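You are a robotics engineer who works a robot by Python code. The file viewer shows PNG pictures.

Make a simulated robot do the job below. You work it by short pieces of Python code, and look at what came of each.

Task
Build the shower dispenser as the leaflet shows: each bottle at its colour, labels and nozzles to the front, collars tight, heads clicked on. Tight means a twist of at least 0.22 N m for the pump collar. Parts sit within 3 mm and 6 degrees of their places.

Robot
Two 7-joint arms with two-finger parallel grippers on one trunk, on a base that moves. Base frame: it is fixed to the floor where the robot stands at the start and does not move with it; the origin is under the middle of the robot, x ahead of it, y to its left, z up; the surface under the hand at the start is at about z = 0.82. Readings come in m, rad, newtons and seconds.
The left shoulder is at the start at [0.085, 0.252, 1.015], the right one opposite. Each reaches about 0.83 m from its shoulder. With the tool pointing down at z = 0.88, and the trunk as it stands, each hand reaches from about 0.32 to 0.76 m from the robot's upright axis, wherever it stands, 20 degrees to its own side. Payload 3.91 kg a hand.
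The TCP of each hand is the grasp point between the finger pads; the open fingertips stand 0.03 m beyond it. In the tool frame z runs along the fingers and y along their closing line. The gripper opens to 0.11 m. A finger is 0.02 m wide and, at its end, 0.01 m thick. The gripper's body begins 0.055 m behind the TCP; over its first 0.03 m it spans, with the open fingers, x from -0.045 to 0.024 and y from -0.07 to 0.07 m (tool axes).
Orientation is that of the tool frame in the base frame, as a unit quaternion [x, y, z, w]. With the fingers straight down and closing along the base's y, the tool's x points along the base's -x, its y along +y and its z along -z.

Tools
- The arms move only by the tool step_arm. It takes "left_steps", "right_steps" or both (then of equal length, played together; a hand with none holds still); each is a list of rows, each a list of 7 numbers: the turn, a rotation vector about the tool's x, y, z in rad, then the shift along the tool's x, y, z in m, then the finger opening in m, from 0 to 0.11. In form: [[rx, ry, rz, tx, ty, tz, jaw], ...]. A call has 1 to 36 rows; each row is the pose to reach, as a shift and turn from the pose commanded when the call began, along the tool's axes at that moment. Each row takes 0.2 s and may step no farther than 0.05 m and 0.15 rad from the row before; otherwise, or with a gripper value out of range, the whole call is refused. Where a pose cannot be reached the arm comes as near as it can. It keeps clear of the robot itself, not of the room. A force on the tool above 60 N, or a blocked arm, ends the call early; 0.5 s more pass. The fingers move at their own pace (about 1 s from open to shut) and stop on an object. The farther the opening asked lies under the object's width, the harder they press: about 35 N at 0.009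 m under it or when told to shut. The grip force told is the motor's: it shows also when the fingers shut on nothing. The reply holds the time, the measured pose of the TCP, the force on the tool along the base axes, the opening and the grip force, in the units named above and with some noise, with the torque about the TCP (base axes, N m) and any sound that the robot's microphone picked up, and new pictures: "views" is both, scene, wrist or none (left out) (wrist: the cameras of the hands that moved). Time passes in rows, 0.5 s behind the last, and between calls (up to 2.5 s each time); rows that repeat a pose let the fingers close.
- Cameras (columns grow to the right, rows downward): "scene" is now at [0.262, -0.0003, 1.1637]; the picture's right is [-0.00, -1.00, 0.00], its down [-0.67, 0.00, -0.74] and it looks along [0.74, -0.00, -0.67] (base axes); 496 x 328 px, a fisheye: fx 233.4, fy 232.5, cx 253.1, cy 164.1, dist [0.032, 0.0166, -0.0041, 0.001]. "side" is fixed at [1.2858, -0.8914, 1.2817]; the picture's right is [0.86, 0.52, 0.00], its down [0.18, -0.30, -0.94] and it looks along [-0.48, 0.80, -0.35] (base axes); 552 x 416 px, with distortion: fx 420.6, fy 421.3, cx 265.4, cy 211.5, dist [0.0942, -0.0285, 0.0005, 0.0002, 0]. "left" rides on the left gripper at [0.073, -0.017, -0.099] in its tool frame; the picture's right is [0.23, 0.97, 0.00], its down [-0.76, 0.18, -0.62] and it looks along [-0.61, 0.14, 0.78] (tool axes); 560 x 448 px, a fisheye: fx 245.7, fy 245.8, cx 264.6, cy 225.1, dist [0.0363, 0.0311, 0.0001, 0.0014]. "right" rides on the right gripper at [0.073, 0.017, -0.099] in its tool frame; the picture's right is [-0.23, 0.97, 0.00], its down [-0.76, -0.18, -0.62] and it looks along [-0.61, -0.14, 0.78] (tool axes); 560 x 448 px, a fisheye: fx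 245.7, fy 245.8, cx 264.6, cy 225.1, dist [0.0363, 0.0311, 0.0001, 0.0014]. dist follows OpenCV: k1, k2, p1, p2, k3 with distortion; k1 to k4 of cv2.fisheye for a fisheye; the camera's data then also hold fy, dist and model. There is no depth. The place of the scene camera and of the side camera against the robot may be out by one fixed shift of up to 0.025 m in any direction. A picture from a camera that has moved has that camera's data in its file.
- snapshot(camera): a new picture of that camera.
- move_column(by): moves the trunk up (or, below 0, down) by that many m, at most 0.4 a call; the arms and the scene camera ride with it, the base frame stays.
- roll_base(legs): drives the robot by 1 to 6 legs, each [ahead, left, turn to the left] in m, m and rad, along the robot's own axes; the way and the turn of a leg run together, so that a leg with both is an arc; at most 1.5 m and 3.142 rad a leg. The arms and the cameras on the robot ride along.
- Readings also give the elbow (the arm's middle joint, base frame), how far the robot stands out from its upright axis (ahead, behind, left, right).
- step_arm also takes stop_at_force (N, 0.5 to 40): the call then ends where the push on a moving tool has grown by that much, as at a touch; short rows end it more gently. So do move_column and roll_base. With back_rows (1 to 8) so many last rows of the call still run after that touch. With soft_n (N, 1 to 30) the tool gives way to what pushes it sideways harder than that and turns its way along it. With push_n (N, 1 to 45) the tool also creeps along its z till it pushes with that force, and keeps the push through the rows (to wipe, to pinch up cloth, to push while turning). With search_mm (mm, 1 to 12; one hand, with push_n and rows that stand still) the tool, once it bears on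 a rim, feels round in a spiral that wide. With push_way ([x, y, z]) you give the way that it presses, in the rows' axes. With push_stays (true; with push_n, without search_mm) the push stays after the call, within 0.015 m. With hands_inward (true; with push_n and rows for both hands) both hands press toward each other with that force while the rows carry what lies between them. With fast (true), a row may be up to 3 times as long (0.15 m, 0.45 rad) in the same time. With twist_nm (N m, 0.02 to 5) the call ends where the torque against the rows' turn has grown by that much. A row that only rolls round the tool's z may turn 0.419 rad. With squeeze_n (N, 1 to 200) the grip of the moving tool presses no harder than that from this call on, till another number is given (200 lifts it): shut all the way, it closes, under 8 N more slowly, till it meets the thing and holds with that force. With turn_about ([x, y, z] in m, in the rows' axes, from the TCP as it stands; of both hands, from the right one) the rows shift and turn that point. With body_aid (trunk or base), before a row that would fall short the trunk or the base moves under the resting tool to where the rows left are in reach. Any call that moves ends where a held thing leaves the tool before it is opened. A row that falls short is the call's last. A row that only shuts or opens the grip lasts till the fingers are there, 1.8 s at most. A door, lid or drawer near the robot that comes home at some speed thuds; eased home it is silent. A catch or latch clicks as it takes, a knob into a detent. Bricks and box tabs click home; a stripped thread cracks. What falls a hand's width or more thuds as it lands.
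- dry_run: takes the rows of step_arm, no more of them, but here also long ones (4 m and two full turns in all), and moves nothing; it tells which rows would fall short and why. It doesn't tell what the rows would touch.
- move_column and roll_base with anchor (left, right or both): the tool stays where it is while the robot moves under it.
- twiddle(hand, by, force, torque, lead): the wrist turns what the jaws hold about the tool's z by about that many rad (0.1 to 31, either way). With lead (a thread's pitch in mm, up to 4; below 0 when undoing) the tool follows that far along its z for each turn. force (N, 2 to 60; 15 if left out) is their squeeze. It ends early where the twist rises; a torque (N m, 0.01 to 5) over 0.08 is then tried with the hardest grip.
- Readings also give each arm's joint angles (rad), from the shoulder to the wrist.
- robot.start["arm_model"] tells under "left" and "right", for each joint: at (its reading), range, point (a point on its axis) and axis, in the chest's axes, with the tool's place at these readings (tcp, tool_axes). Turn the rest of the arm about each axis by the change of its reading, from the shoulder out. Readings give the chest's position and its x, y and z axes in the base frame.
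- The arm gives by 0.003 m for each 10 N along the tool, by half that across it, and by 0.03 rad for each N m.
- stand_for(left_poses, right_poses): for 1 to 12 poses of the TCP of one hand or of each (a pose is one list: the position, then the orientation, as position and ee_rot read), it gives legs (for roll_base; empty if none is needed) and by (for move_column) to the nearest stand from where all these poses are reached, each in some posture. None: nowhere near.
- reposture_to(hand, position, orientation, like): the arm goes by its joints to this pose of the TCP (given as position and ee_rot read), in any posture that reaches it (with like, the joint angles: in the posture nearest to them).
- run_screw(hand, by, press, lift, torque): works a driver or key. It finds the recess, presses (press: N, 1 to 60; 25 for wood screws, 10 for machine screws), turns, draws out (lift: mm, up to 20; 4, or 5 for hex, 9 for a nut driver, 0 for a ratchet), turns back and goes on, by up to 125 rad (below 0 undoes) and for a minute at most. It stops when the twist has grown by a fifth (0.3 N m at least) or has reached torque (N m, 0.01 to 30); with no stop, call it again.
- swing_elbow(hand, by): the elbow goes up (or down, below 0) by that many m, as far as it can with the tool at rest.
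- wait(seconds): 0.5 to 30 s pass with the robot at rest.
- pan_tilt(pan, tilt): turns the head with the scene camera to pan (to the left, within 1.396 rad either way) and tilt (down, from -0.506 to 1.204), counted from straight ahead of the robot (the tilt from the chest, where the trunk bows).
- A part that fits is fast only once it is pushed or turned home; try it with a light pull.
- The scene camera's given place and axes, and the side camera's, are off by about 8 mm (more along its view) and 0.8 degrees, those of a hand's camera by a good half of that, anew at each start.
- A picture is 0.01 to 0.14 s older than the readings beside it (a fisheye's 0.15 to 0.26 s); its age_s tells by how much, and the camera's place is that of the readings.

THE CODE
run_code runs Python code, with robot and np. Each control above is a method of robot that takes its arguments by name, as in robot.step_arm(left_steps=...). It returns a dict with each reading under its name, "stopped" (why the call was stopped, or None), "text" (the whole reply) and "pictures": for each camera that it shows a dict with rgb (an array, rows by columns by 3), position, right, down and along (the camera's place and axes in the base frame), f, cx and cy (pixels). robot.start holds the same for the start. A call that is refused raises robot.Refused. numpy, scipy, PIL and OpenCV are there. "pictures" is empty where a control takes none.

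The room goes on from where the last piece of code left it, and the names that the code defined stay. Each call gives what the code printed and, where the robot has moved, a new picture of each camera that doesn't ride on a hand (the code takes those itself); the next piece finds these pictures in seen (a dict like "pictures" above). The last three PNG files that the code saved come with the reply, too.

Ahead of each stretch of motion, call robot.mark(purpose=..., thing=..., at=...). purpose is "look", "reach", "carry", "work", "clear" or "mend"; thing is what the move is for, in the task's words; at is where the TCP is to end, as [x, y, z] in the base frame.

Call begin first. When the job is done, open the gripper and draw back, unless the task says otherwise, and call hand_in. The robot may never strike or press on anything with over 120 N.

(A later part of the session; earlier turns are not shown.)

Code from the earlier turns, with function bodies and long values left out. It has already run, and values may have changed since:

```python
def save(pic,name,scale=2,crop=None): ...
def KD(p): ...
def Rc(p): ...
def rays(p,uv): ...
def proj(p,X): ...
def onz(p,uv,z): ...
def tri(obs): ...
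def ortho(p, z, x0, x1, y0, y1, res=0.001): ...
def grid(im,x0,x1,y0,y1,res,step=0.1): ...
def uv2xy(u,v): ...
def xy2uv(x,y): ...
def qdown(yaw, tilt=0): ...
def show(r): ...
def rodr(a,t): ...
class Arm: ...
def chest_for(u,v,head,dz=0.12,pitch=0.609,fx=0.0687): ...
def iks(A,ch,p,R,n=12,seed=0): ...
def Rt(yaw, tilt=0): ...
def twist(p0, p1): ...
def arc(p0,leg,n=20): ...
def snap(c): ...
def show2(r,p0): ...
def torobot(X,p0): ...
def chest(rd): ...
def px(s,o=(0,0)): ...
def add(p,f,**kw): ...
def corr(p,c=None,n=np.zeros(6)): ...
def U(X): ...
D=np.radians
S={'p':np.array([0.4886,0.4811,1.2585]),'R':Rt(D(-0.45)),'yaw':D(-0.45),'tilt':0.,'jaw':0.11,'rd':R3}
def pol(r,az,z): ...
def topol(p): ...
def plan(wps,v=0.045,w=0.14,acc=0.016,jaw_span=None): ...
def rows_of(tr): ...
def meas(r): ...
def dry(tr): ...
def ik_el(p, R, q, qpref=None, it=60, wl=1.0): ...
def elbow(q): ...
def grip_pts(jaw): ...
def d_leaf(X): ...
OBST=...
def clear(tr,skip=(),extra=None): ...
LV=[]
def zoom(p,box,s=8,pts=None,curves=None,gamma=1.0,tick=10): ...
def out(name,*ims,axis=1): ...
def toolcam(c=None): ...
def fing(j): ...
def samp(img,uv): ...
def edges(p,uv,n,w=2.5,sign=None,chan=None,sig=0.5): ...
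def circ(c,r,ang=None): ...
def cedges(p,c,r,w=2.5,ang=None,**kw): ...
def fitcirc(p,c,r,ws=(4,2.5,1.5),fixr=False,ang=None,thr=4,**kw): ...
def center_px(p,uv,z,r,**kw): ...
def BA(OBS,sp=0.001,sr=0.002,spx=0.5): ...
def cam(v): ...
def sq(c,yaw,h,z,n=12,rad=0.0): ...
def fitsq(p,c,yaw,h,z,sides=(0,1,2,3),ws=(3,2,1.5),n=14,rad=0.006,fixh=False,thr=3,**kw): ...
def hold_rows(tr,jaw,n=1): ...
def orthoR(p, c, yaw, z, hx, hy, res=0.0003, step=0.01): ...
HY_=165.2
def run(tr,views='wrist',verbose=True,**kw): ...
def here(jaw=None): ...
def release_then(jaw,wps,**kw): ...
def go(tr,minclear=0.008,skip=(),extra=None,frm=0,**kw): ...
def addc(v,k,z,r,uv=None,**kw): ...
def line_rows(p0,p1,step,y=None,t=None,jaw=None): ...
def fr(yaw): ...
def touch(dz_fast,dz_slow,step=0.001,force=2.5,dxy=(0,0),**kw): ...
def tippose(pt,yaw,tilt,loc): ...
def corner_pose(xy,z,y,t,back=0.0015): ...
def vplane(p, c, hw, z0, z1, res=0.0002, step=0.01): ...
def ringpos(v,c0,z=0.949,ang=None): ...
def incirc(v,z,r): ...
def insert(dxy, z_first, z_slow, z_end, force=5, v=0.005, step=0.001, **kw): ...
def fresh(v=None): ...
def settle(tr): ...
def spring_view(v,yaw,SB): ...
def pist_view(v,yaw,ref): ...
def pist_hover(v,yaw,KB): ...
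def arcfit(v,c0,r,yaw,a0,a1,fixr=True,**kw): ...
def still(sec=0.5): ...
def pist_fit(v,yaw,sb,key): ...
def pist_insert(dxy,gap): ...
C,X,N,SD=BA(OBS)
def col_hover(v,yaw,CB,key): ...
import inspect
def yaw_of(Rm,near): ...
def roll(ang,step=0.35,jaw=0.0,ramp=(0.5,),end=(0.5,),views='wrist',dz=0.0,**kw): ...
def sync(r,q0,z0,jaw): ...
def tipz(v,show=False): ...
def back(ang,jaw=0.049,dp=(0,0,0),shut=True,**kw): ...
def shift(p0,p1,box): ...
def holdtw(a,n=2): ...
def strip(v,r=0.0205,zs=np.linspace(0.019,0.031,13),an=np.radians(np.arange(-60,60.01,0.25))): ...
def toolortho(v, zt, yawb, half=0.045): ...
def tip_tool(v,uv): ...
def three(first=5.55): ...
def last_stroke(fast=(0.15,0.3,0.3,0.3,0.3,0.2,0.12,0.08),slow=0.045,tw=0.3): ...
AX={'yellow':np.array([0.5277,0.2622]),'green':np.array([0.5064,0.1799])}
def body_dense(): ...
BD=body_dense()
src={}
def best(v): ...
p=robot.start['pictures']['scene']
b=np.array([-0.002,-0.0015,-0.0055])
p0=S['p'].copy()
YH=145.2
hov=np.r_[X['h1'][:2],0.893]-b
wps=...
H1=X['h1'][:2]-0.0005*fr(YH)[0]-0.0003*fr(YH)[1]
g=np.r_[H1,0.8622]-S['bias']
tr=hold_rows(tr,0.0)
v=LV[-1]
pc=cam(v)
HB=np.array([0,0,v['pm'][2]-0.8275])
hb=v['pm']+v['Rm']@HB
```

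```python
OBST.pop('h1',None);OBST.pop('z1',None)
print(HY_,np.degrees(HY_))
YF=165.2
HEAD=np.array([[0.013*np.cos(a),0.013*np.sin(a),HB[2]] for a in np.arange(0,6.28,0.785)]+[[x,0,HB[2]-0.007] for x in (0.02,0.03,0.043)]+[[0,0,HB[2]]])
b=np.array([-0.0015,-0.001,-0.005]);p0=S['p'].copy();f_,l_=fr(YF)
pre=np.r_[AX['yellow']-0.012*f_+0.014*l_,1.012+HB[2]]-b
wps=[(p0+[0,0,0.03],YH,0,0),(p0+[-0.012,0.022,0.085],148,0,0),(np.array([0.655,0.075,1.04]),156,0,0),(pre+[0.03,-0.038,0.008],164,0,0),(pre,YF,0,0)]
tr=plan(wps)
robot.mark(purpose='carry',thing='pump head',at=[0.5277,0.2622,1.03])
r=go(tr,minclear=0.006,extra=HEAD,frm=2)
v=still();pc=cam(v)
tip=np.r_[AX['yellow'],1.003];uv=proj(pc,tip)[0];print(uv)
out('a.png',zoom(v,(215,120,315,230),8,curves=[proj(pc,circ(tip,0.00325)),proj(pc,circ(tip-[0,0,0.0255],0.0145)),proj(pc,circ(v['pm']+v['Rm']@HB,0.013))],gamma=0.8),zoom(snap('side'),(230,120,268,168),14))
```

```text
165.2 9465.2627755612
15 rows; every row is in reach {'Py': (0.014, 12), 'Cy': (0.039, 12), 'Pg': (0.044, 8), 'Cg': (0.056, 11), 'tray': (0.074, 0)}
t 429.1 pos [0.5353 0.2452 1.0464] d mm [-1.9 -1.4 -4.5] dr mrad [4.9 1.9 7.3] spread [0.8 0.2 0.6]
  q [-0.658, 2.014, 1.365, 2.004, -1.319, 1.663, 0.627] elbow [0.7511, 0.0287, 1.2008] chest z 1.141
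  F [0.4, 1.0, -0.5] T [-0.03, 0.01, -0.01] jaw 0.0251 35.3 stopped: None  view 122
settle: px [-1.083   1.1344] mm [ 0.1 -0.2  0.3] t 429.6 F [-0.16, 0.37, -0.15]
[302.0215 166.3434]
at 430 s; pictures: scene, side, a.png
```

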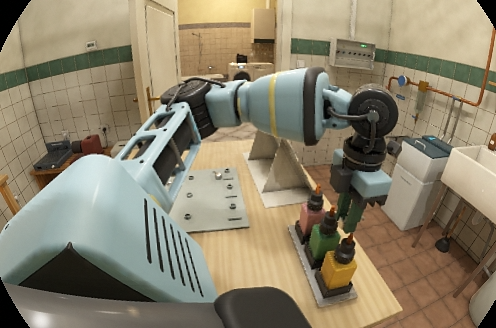

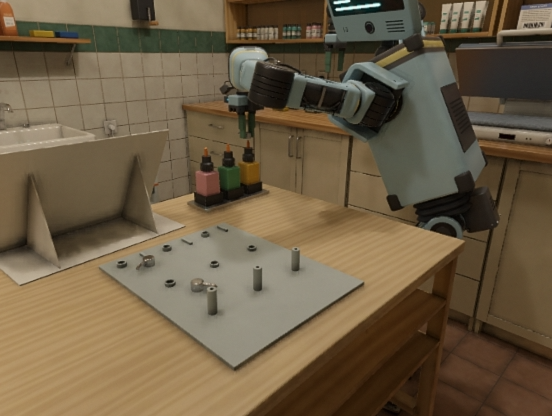

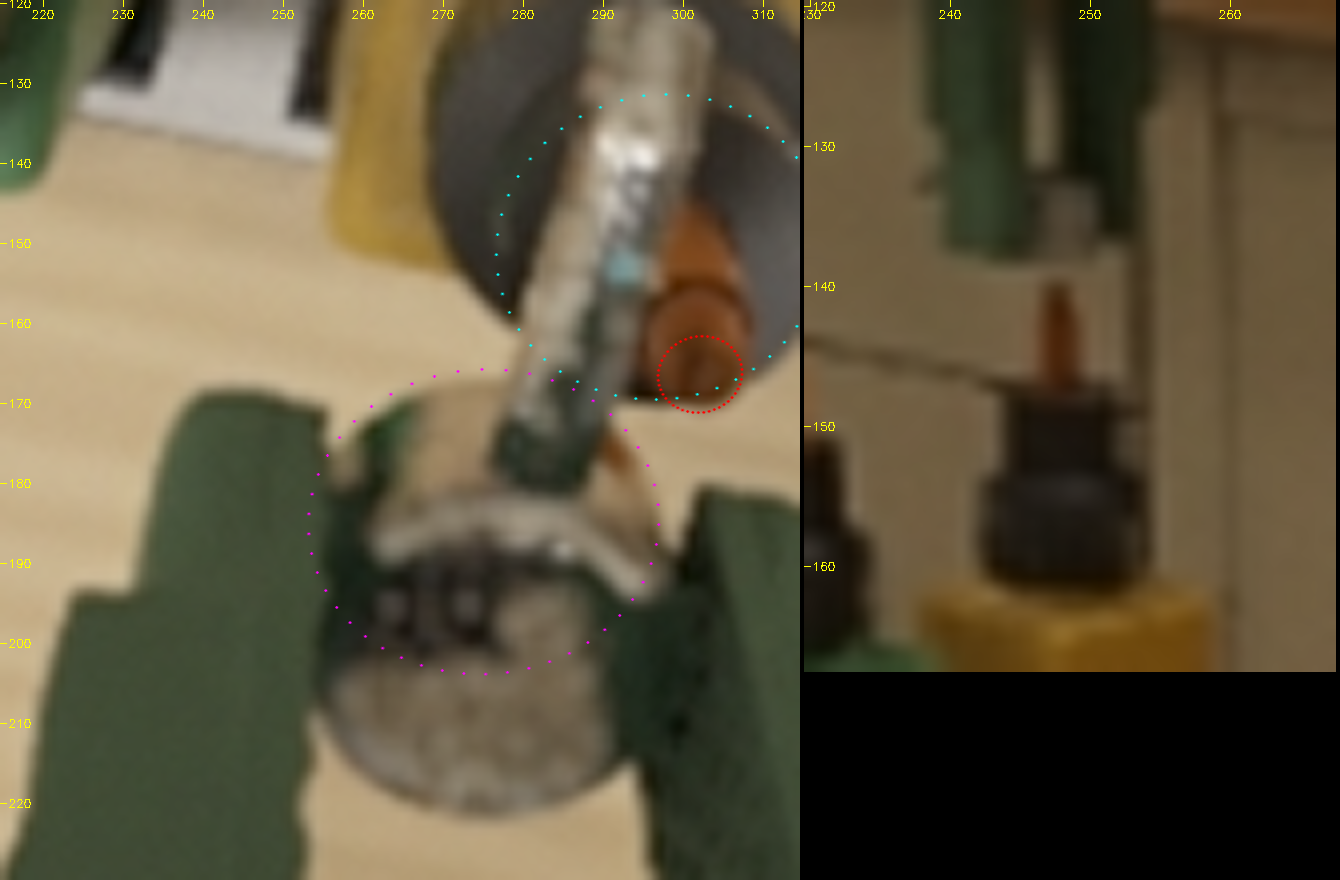

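```python
def tipfit(v,xy,z=1.003,r=0.00325):
    pc=cam(v);uv=proj(pc,np.r_[xy,z])[0];u0,v0=int(round(uv[0])),int(round(uv[1]))
    return zoom(v,(u0-14,v0-24,u0+14,v0+10),24,curves=[proj(pc,circ(np.r_[xy,z],r)),proj(pc,circ(np.r_[xy,z-0.008],0.005))],gamma=0.7)
t1=onz(cam(v),[(302.0,165.6)],1.003)[0];print(t1,(t1[:2]-AX['yellow'])@np.array(fr(YF)).T)
out('a.png',tipfit(v,t1[:2]),orthoR(pc,t1,YF,1.003,0.012,0.012,0.00003,0.002))
```

```text
[0.5272 0.2622 1.003 ] [0.0005 0.0002]
at 430 s; pictures: a.png
```

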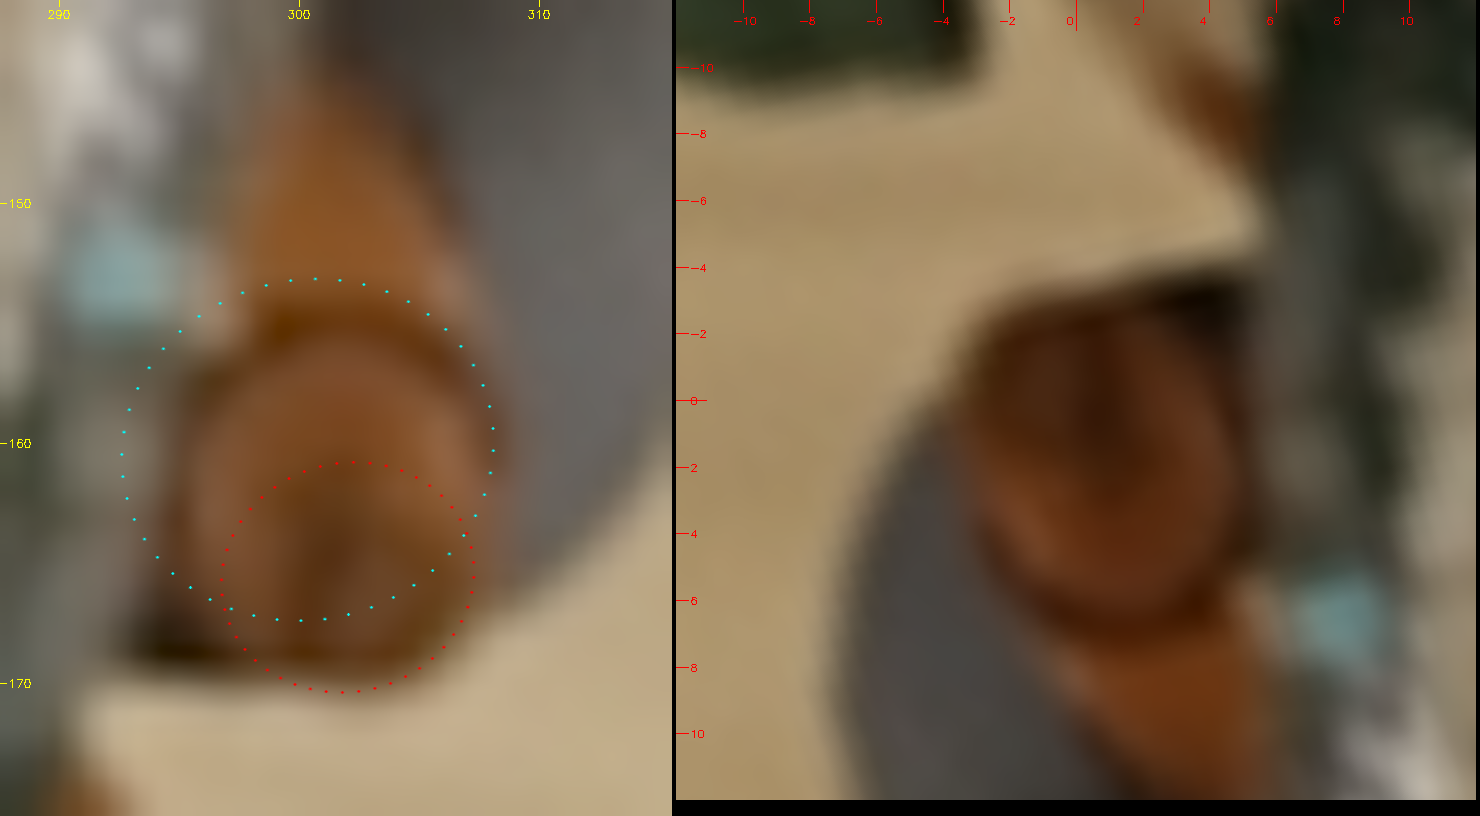

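```python
HC=np.array([-0.0008,0,HB[2]])
def onto(t,HC,yaw,dyaw=0.0,zend=0.988,force=2.5):
    hb=S['pm']+S['Rm']@HC;d=np.r_[t[:2]-hb[:2],0];p=S['p']+d;z=lambda zb: p+[0,0,zb-hb[2]];tl=np.degrees(S['tilt'])
    print('shift',d)
    tr=plan([(z(1.0095)-0.15*d,yaw+dyaw,tl,0),(z(1.0065),yaw+dyaw,tl,0)],v=0.005,acc=0.004)+line_rows(z(1.0065),z(zend),0.001)
    tr=[a if i<len(tr)-int(round((1.0065-zend)/0.001))-1 else (a[0],Rt(D(yaw+dyaw),D(tl)),0,D(yaw+dyaw),D(tl)) for i,a in enumerate(tr)]
    r=run(tr,stop_at_force=force);print('head bottom',S['pm']+S['Rm']@HC);return r
r=onto(t1,HC,YF)
print(r['text'][-400:])
v=LV[-1]
out('a.png',zoom(v,(225,100,335,235),6,gamma=0.8),zoom(snap('side'),(230,120,268,168),14),zoom(snap('scene'),(325,210,372,268),11))
```

```text
shift [-0.0089  0.0172  0.    ]
t 433.1 pos [0.5254 0.2616 1.0353] d mm [-2.9 -2.2  9.2] dr mrad [4.7 2.3 7.2] spread [0.5 0.8 0.5]
  q [-0.705, 2.065, 1.381, 1.99, -1.339, 1.634, 0.661] elbow [0.7355, 0.037, 1.1952] chest z 1.1407
  F [0.5, 0.0, 0.4] T [-0.03, 0.03, -0.03] jaw 0.0251 35.2 stopped: stopped in row 15 (left hand): the force on the tool changed by as much as was asked; the commanded pose now lies on the row's line, as far along as the tool got  view 124
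head bottom [0.5261 0.2616 1.0014]
.9809, 0.5663, 3.138]
stands out: [0.55, 0.292, 0.602, 0.516]
chest position: [0.9299, 0.5666, 1.1407]
chest axes: [[-0.8899, 0.0075, -0.4561], [-0.0085, -1.0, 0.0], [-0.4561, 0.0039, 0.8899]]
head pan, tilt: [1.15, 0.501]
stops so far: 1
stopped in row 15 (left hand): the force on the tool changed by as much as was asked; the commanded pose now lies on the row's line, as far along as the tool got
at 433 s; pictures: scene, side, a.png
```

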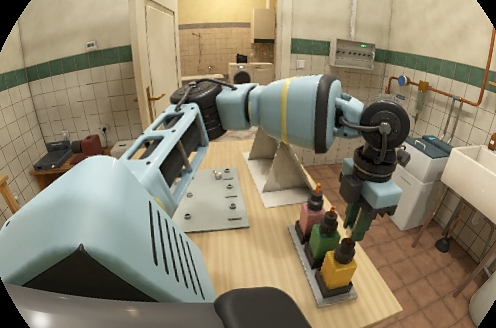

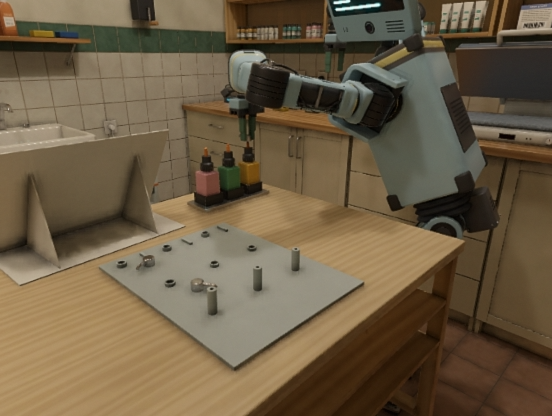

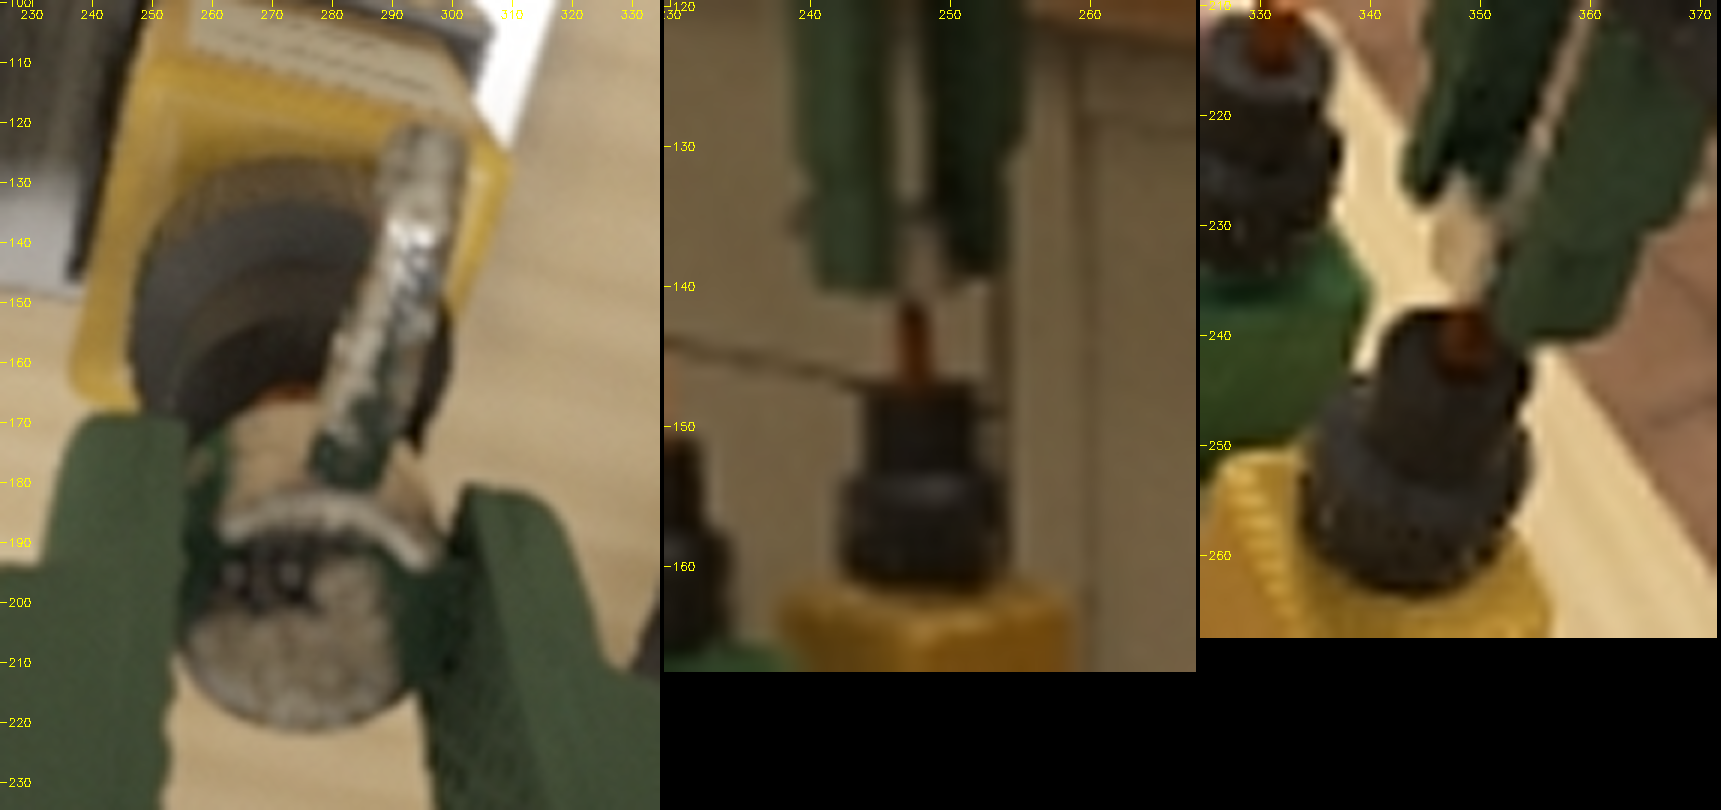

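```python
va=LV[123];v=still()
def colfit(v,xy):
    pc=cam(v);res=[];cur=[]
    c,rr,m,e=arcfit(v,np.r_[xy,0.9345],0.0205,YF,-10,80,sign=1);res.append((c[:2],m));cur.append(e)
    return res,cur
for w in (va,v):
    pc=cam(w);hb=w['pm']+w['Rm']@HC;print('head',hb)
ims=[]
for w in (va,v):
    pc=cam(w);ims.append(orthoR(pc,np.r_[t1[:2],0.9345]+np.r_[0.008*f_,0],YF,0.9345,0.028,0.03,0.00007,0.005))
out('a.png',*ims)
ims=[]
for w in (va,v):
    pc=cam(w);ims.append(orthoR(pc,np.r_[t1[:2],0.9775],YF,0.9775,0.022,0.025,0.00006,0.005))
out('b.png',*ims)
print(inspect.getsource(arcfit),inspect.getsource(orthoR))
```

```text
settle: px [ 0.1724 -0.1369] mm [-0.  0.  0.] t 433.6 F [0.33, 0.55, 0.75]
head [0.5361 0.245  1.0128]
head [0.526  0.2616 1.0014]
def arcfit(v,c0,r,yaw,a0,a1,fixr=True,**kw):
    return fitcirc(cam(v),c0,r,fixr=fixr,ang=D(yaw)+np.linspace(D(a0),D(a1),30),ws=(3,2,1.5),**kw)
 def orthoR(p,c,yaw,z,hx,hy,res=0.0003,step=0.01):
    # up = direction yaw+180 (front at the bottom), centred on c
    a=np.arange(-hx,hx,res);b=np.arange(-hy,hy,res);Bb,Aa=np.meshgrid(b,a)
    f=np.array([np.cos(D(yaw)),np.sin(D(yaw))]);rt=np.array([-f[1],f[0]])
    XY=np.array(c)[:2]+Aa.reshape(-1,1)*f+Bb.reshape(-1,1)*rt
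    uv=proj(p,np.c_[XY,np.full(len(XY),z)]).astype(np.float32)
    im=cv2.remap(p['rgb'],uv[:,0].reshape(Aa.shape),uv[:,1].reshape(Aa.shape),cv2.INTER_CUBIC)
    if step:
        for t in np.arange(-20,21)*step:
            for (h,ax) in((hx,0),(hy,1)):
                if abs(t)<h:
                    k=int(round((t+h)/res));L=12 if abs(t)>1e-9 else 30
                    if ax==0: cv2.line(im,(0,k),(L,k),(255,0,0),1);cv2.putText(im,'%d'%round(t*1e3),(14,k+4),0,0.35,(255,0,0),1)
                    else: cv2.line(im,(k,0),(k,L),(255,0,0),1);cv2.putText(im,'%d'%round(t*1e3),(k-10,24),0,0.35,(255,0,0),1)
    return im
at 434 s; pictures: scene, side, a.png, b.png
```

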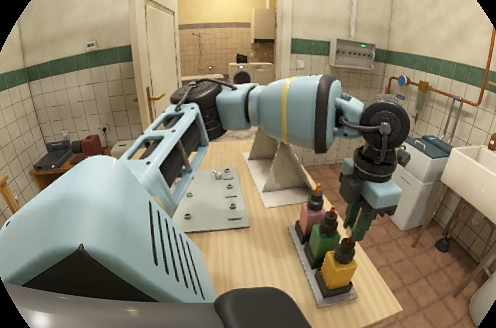

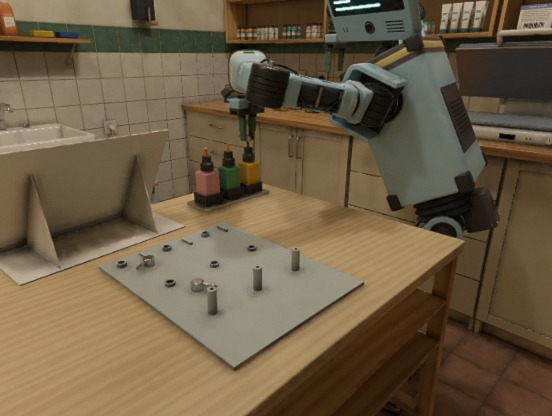

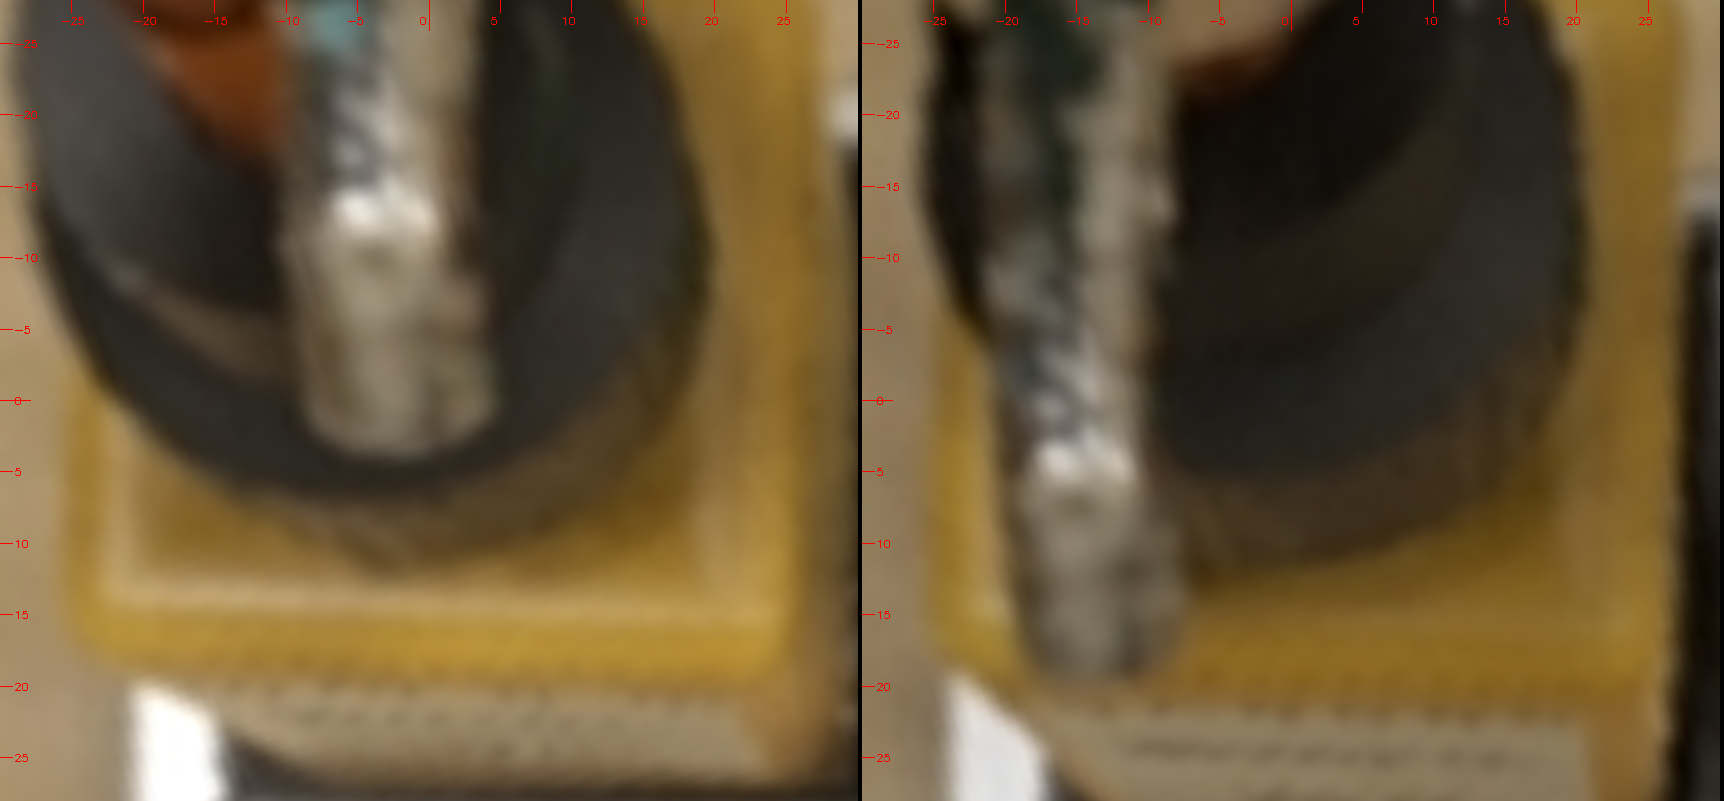

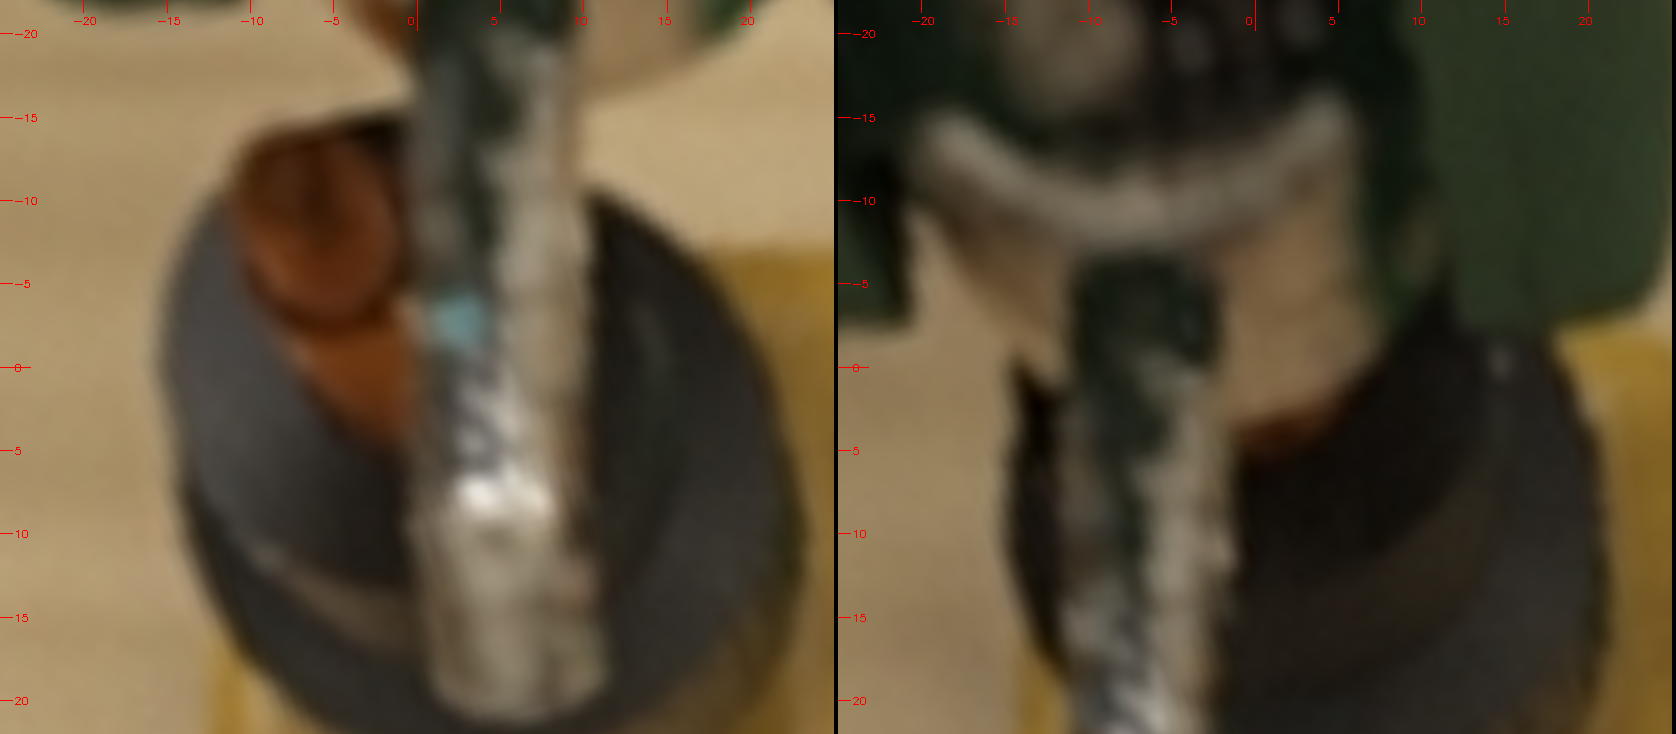

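```python
robot.mark(purpose='work',thing='pump head',at=[0.526,0.2618,1.015])
ZT=S['pm'][2]
g=S['p']+np.r_[-0.0004*f_,0]
tr=line_rows(S['p'],g,0.001)+line_rows(g,g-[0,0,0.032],0.00125)
r=run(tr,stop_at_force=25)
print('head bottom',S['pm']+S['Rm']@HC)
print(r['text'][-500:])
v=LV[-1]
out('a.png',zoom(v,(225,100,335,235),6,gamma=0.8),zoom(snap('side'),(230,120,268,168),14),zoom(snap('scene'),(325,210,372,268),11))
```

```text
t 437.9 pos [0.5261 0.2622 1.0273] d mm [-2.6 -1.5 19.8] dr mrad [2.5 6.3 5.9] spread [0.7 0.3 0.4]
  q [-0.703, 2.063, 1.356, 2.0, -1.351, 1.611, 0.663] elbow [0.7404, 0.0378, 1.1971] chest z 1.1405
  F [-0.5, 0.0, 1.6] T [0.01, 0.01, -0.01] jaw 0.0251 35.2 stopped: stopped in row 19 (left hand): the force on the tool changed by as much as was asked; the commanded pose now lies on the row's line, as far along as the tool got {'heard': 'snap'} view 126
head bottom [0.5267 0.2621 0.9934]
f: [3.665, -2.269]
trunk travel left (down, up): [-0.397, 0.118]
robot x, y, heading: [0.9809, 0.5663, 3.138]
stands out: [0.549, 0.293, 0.603, 0.516]
chest position: [0.9304, 0.5668, 1.1405]
chest axes: [[-0.89, 0.0075, -0.4559], [-0.0085, -1.0, 0.0002], [-0.4559, 0.0041, 0.89]]
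head pan, tilt: [1.15, 0.501]
heard: snap
stops so far: 1
stopped in row 19 (left hand): the force on the tool changed by as much as was asked; the commanded pose now lies on the row's line, as far along as the tool got
at 438 s; pictures: scene, side, a.png
```

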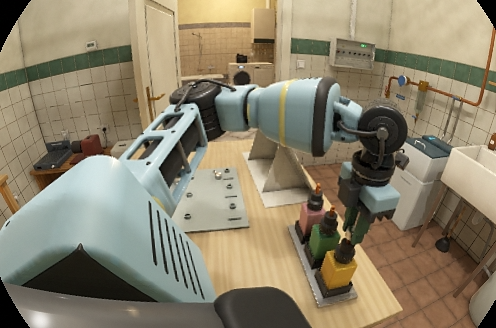

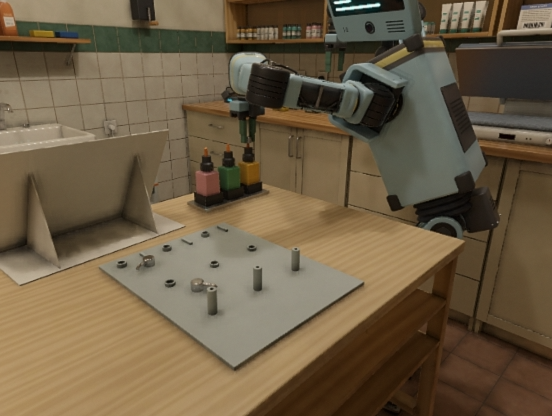

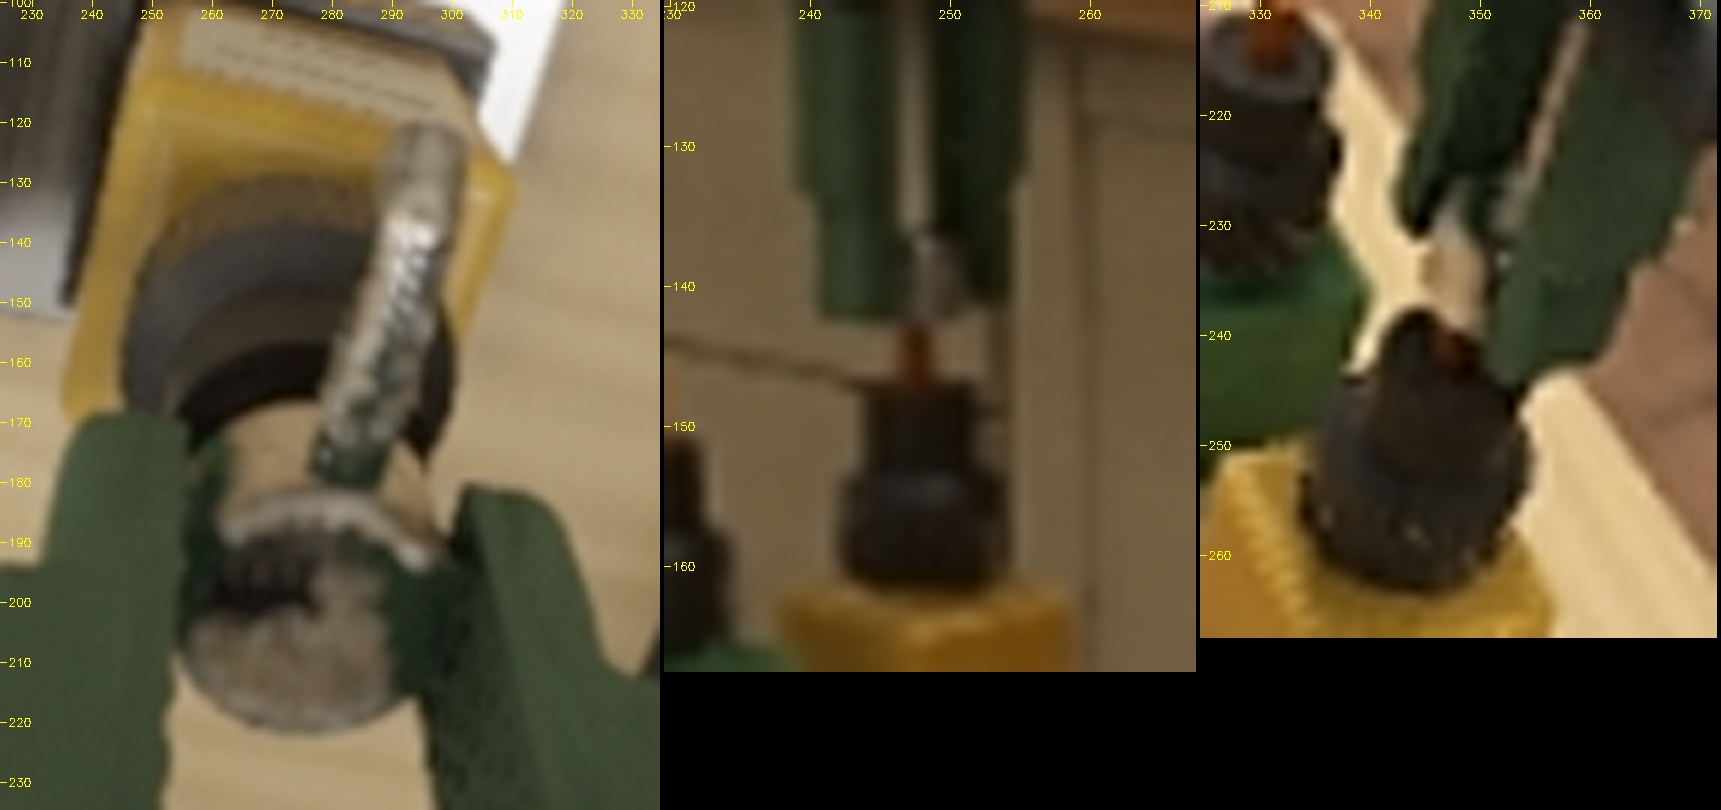

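```python
vb=LV[-1];PS=S['p'].copy();BS=S['bias'].copy()
tr=line_rows(S['p'],S['p']+[0,0,0.004],0.001);tr=tr+[tr[-1]]*2
r=run(tr,stop_at_force=6);print('mean',r.get('left_mean force'),'head bottom',S['pm']+S['Rm']@HC)
v=LV[-1];sd2=snap('side')
out('a.png',zoom(vb,(225,90,335,235),5,gamma=0.8),zoom(v,(225,90,335,235),5,gamma=0.8),zoom(sd2,(230,120,268,168),14))
```

```text
t 439.2 pos [0.5266 0.2613 1.0299] d mm [-2.1 -2.4 -5.6] dr mrad [2.9 4.7 6.1] spread [0.6 0.4 0.5]
  q [-0.696, 2.061, 1.356, 2.002, -1.346, 1.616, 0.661] elbow [0.7384, 0.0382, 1.1978] chest z 1.1407
  F [0.3, -0.2, -0.1] T [0.03, -0.03, -0.02] jaw 0.0251 35.4 stopped: None {'left_mean force': [0.28, 0.02, -0.46]} view 127
mean [0.28, 0.02, -0.46] head bottom [0.5272 0.2612 0.996 ]
at 439 s; pictures: scene, side, a.png
```

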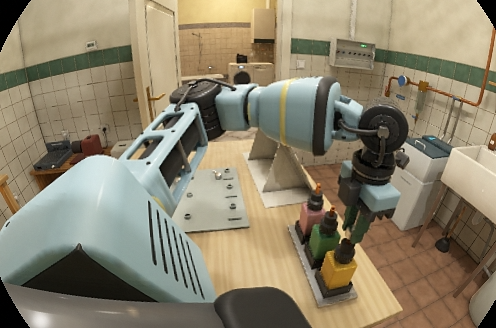

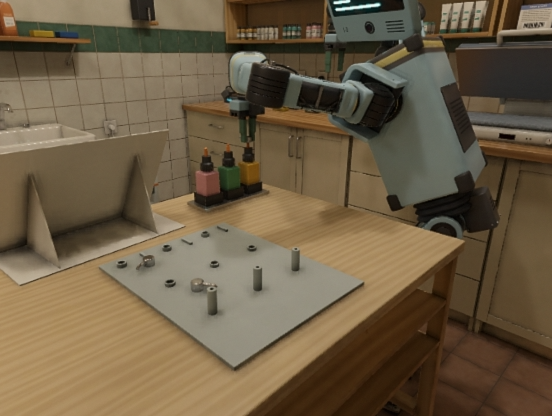

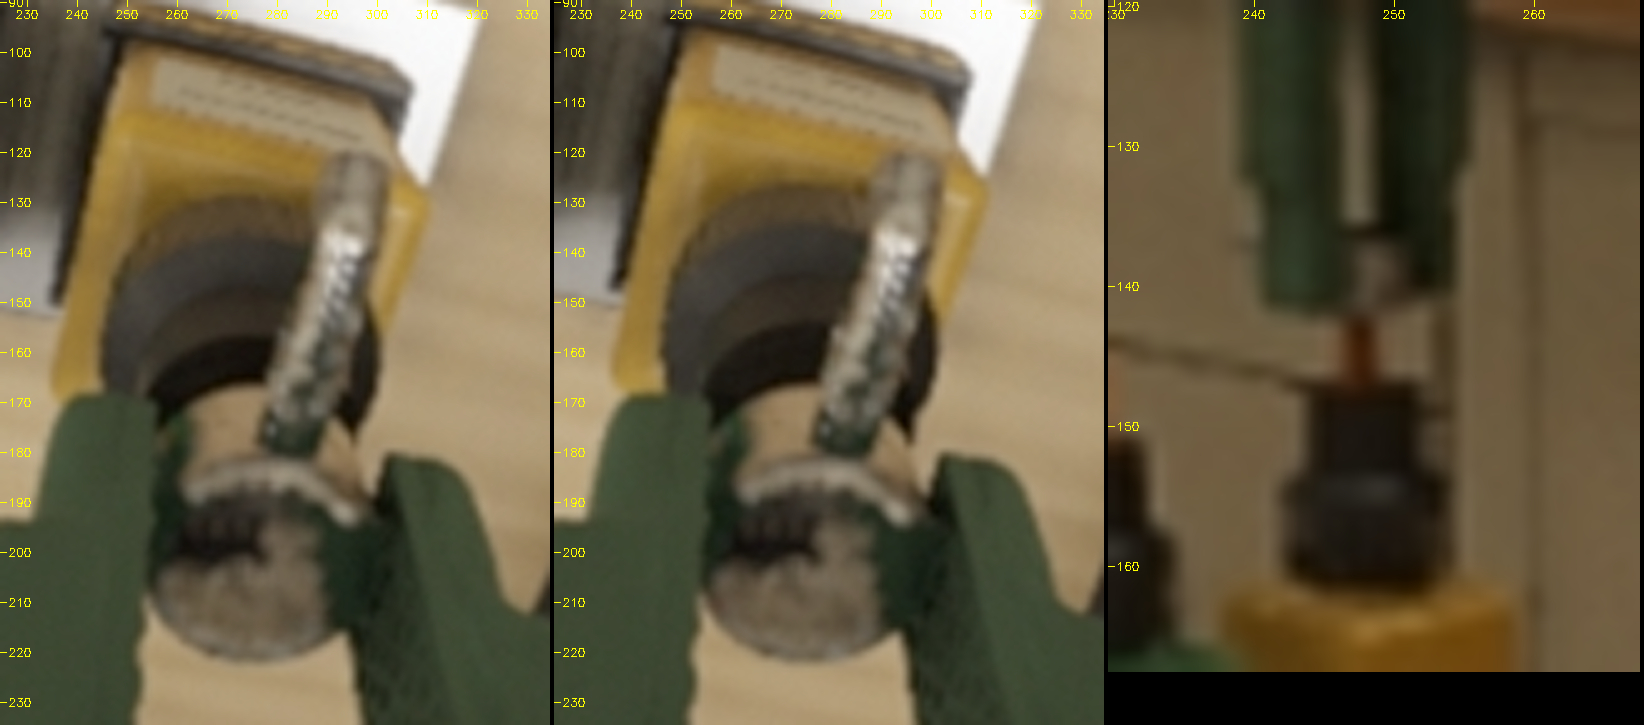

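```python
vb=LV[-1];PS=S['p'].copy()
tr=line_rows(S['p'],S['p']+[0,0,0.004],0.001);tr=tr+[tr[-1]]*2
r=run(tr,stop_at_force=4);print('mean',r.get('left_mean force'),'head bottom',S['pm']+S['Rm']@HC)
v=LV[-1];sd3=snap('side')
print('bottle in side view',shift(sd2,sd3,(238,150,262,182)))
out('a.png',zoom(vb,(225,90,335,235),4,gamma=0.8),zoom(v,(225,90,335,235),4,gamma=0.8),zoom(sd2,(235,128,263,190),12),zoom(sd3,(235,128,263,190),12))
```

```text
t 440.6 pos [0.5254 0.2617 1.0328] d mm [-3.3 -2.  -6.7] dr mrad [2.4 4.2 5.4] spread [0.1 0.7 0.3]
  q [-0.689, 2.065, 1.356, 1.997, -1.339, 1.621, 0.661] elbow [0.7366, 0.0374, 1.1988] chest z 1.1407
  F [0.0, -0.3, -0.6] T [0.01, 0.01, -0.01] jaw 0.0251 35.7 stopped: None {'left_mean force': [0.19, 0.15, -0.98]} view 128
mean [0.19, 0.15, -0.98] head bottom [0.5261 0.2616 0.9989]
bottle in side view [ 0.06 -0.01]
at 441 s; pictures: scene, side, a.png
```

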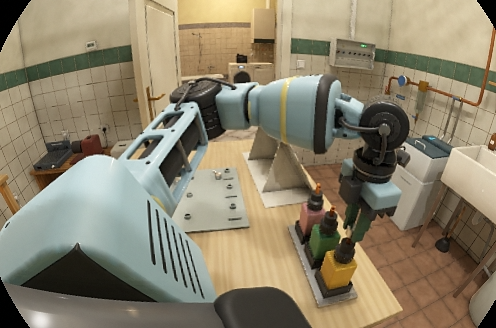

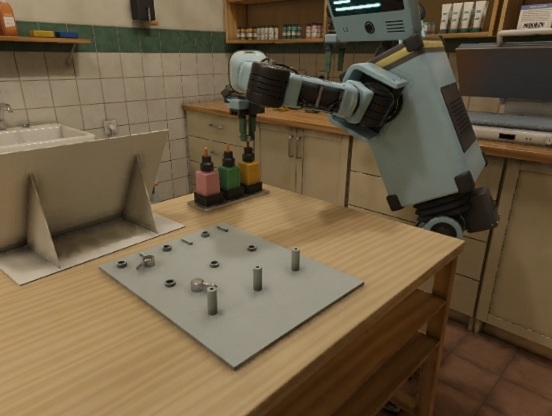

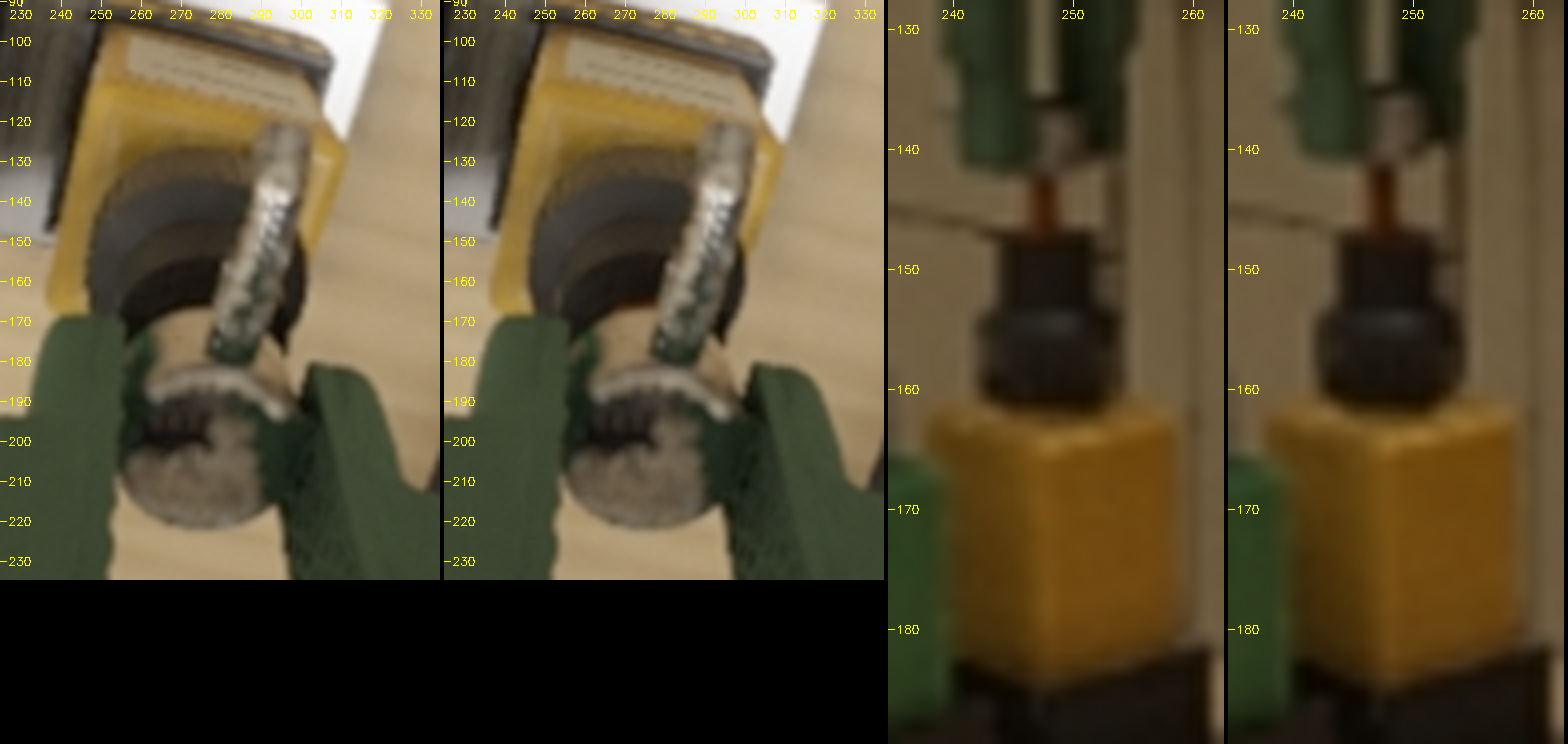

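```python
vb=LV[-1]
tr=line_rows(S['p'],S['p']+[0,0,0.003],0.001);tr=tr+[tr[-1]]*2
r=run(tr,stop_at_force=3);print('mean',r.get('left_mean force'),'head bottom',S['pm']+S['Rm']@HC)
v=LV[-1];sd4=snap('side')
print('bottle in side view',shift(sd3,sd4,(238,150,262,182)))
out('a.png',zoom(vb,(225,90,335,235),4,gamma=0.8),zoom(v,(225,90,335,235),4,gamma=0.8),zoom(sd3,(235,128,263,190),12),zoom(sd4,(235,128,263,190),12))
```

```text
t 441.9 pos [0.5253 0.2615 1.0358] d mm [-3.3 -2.2 -6.7] dr mrad [3.1 4.  7.1] spread [0.8 0.6 0.3]
  q [-0.684, 2.065, 1.358, 1.991, -1.333, 1.627, 0.658] elbow [0.7371, 0.0371, 1.2031] chest z 1.1407
  F [-0.6, 0.2, -0.3] T [0.04, 0.02, -0.01] jaw 0.0251 34.7 stopped: None {'left_mean force': [0.01, -0.06, -1.01]} view 129
mean [0.01, -0.06, -1.01] head bottom [0.526  0.2614 1.0019]
bottle in side view [-0.17 -0.78]
at 442 s; pictures: scene, side, a.png
```

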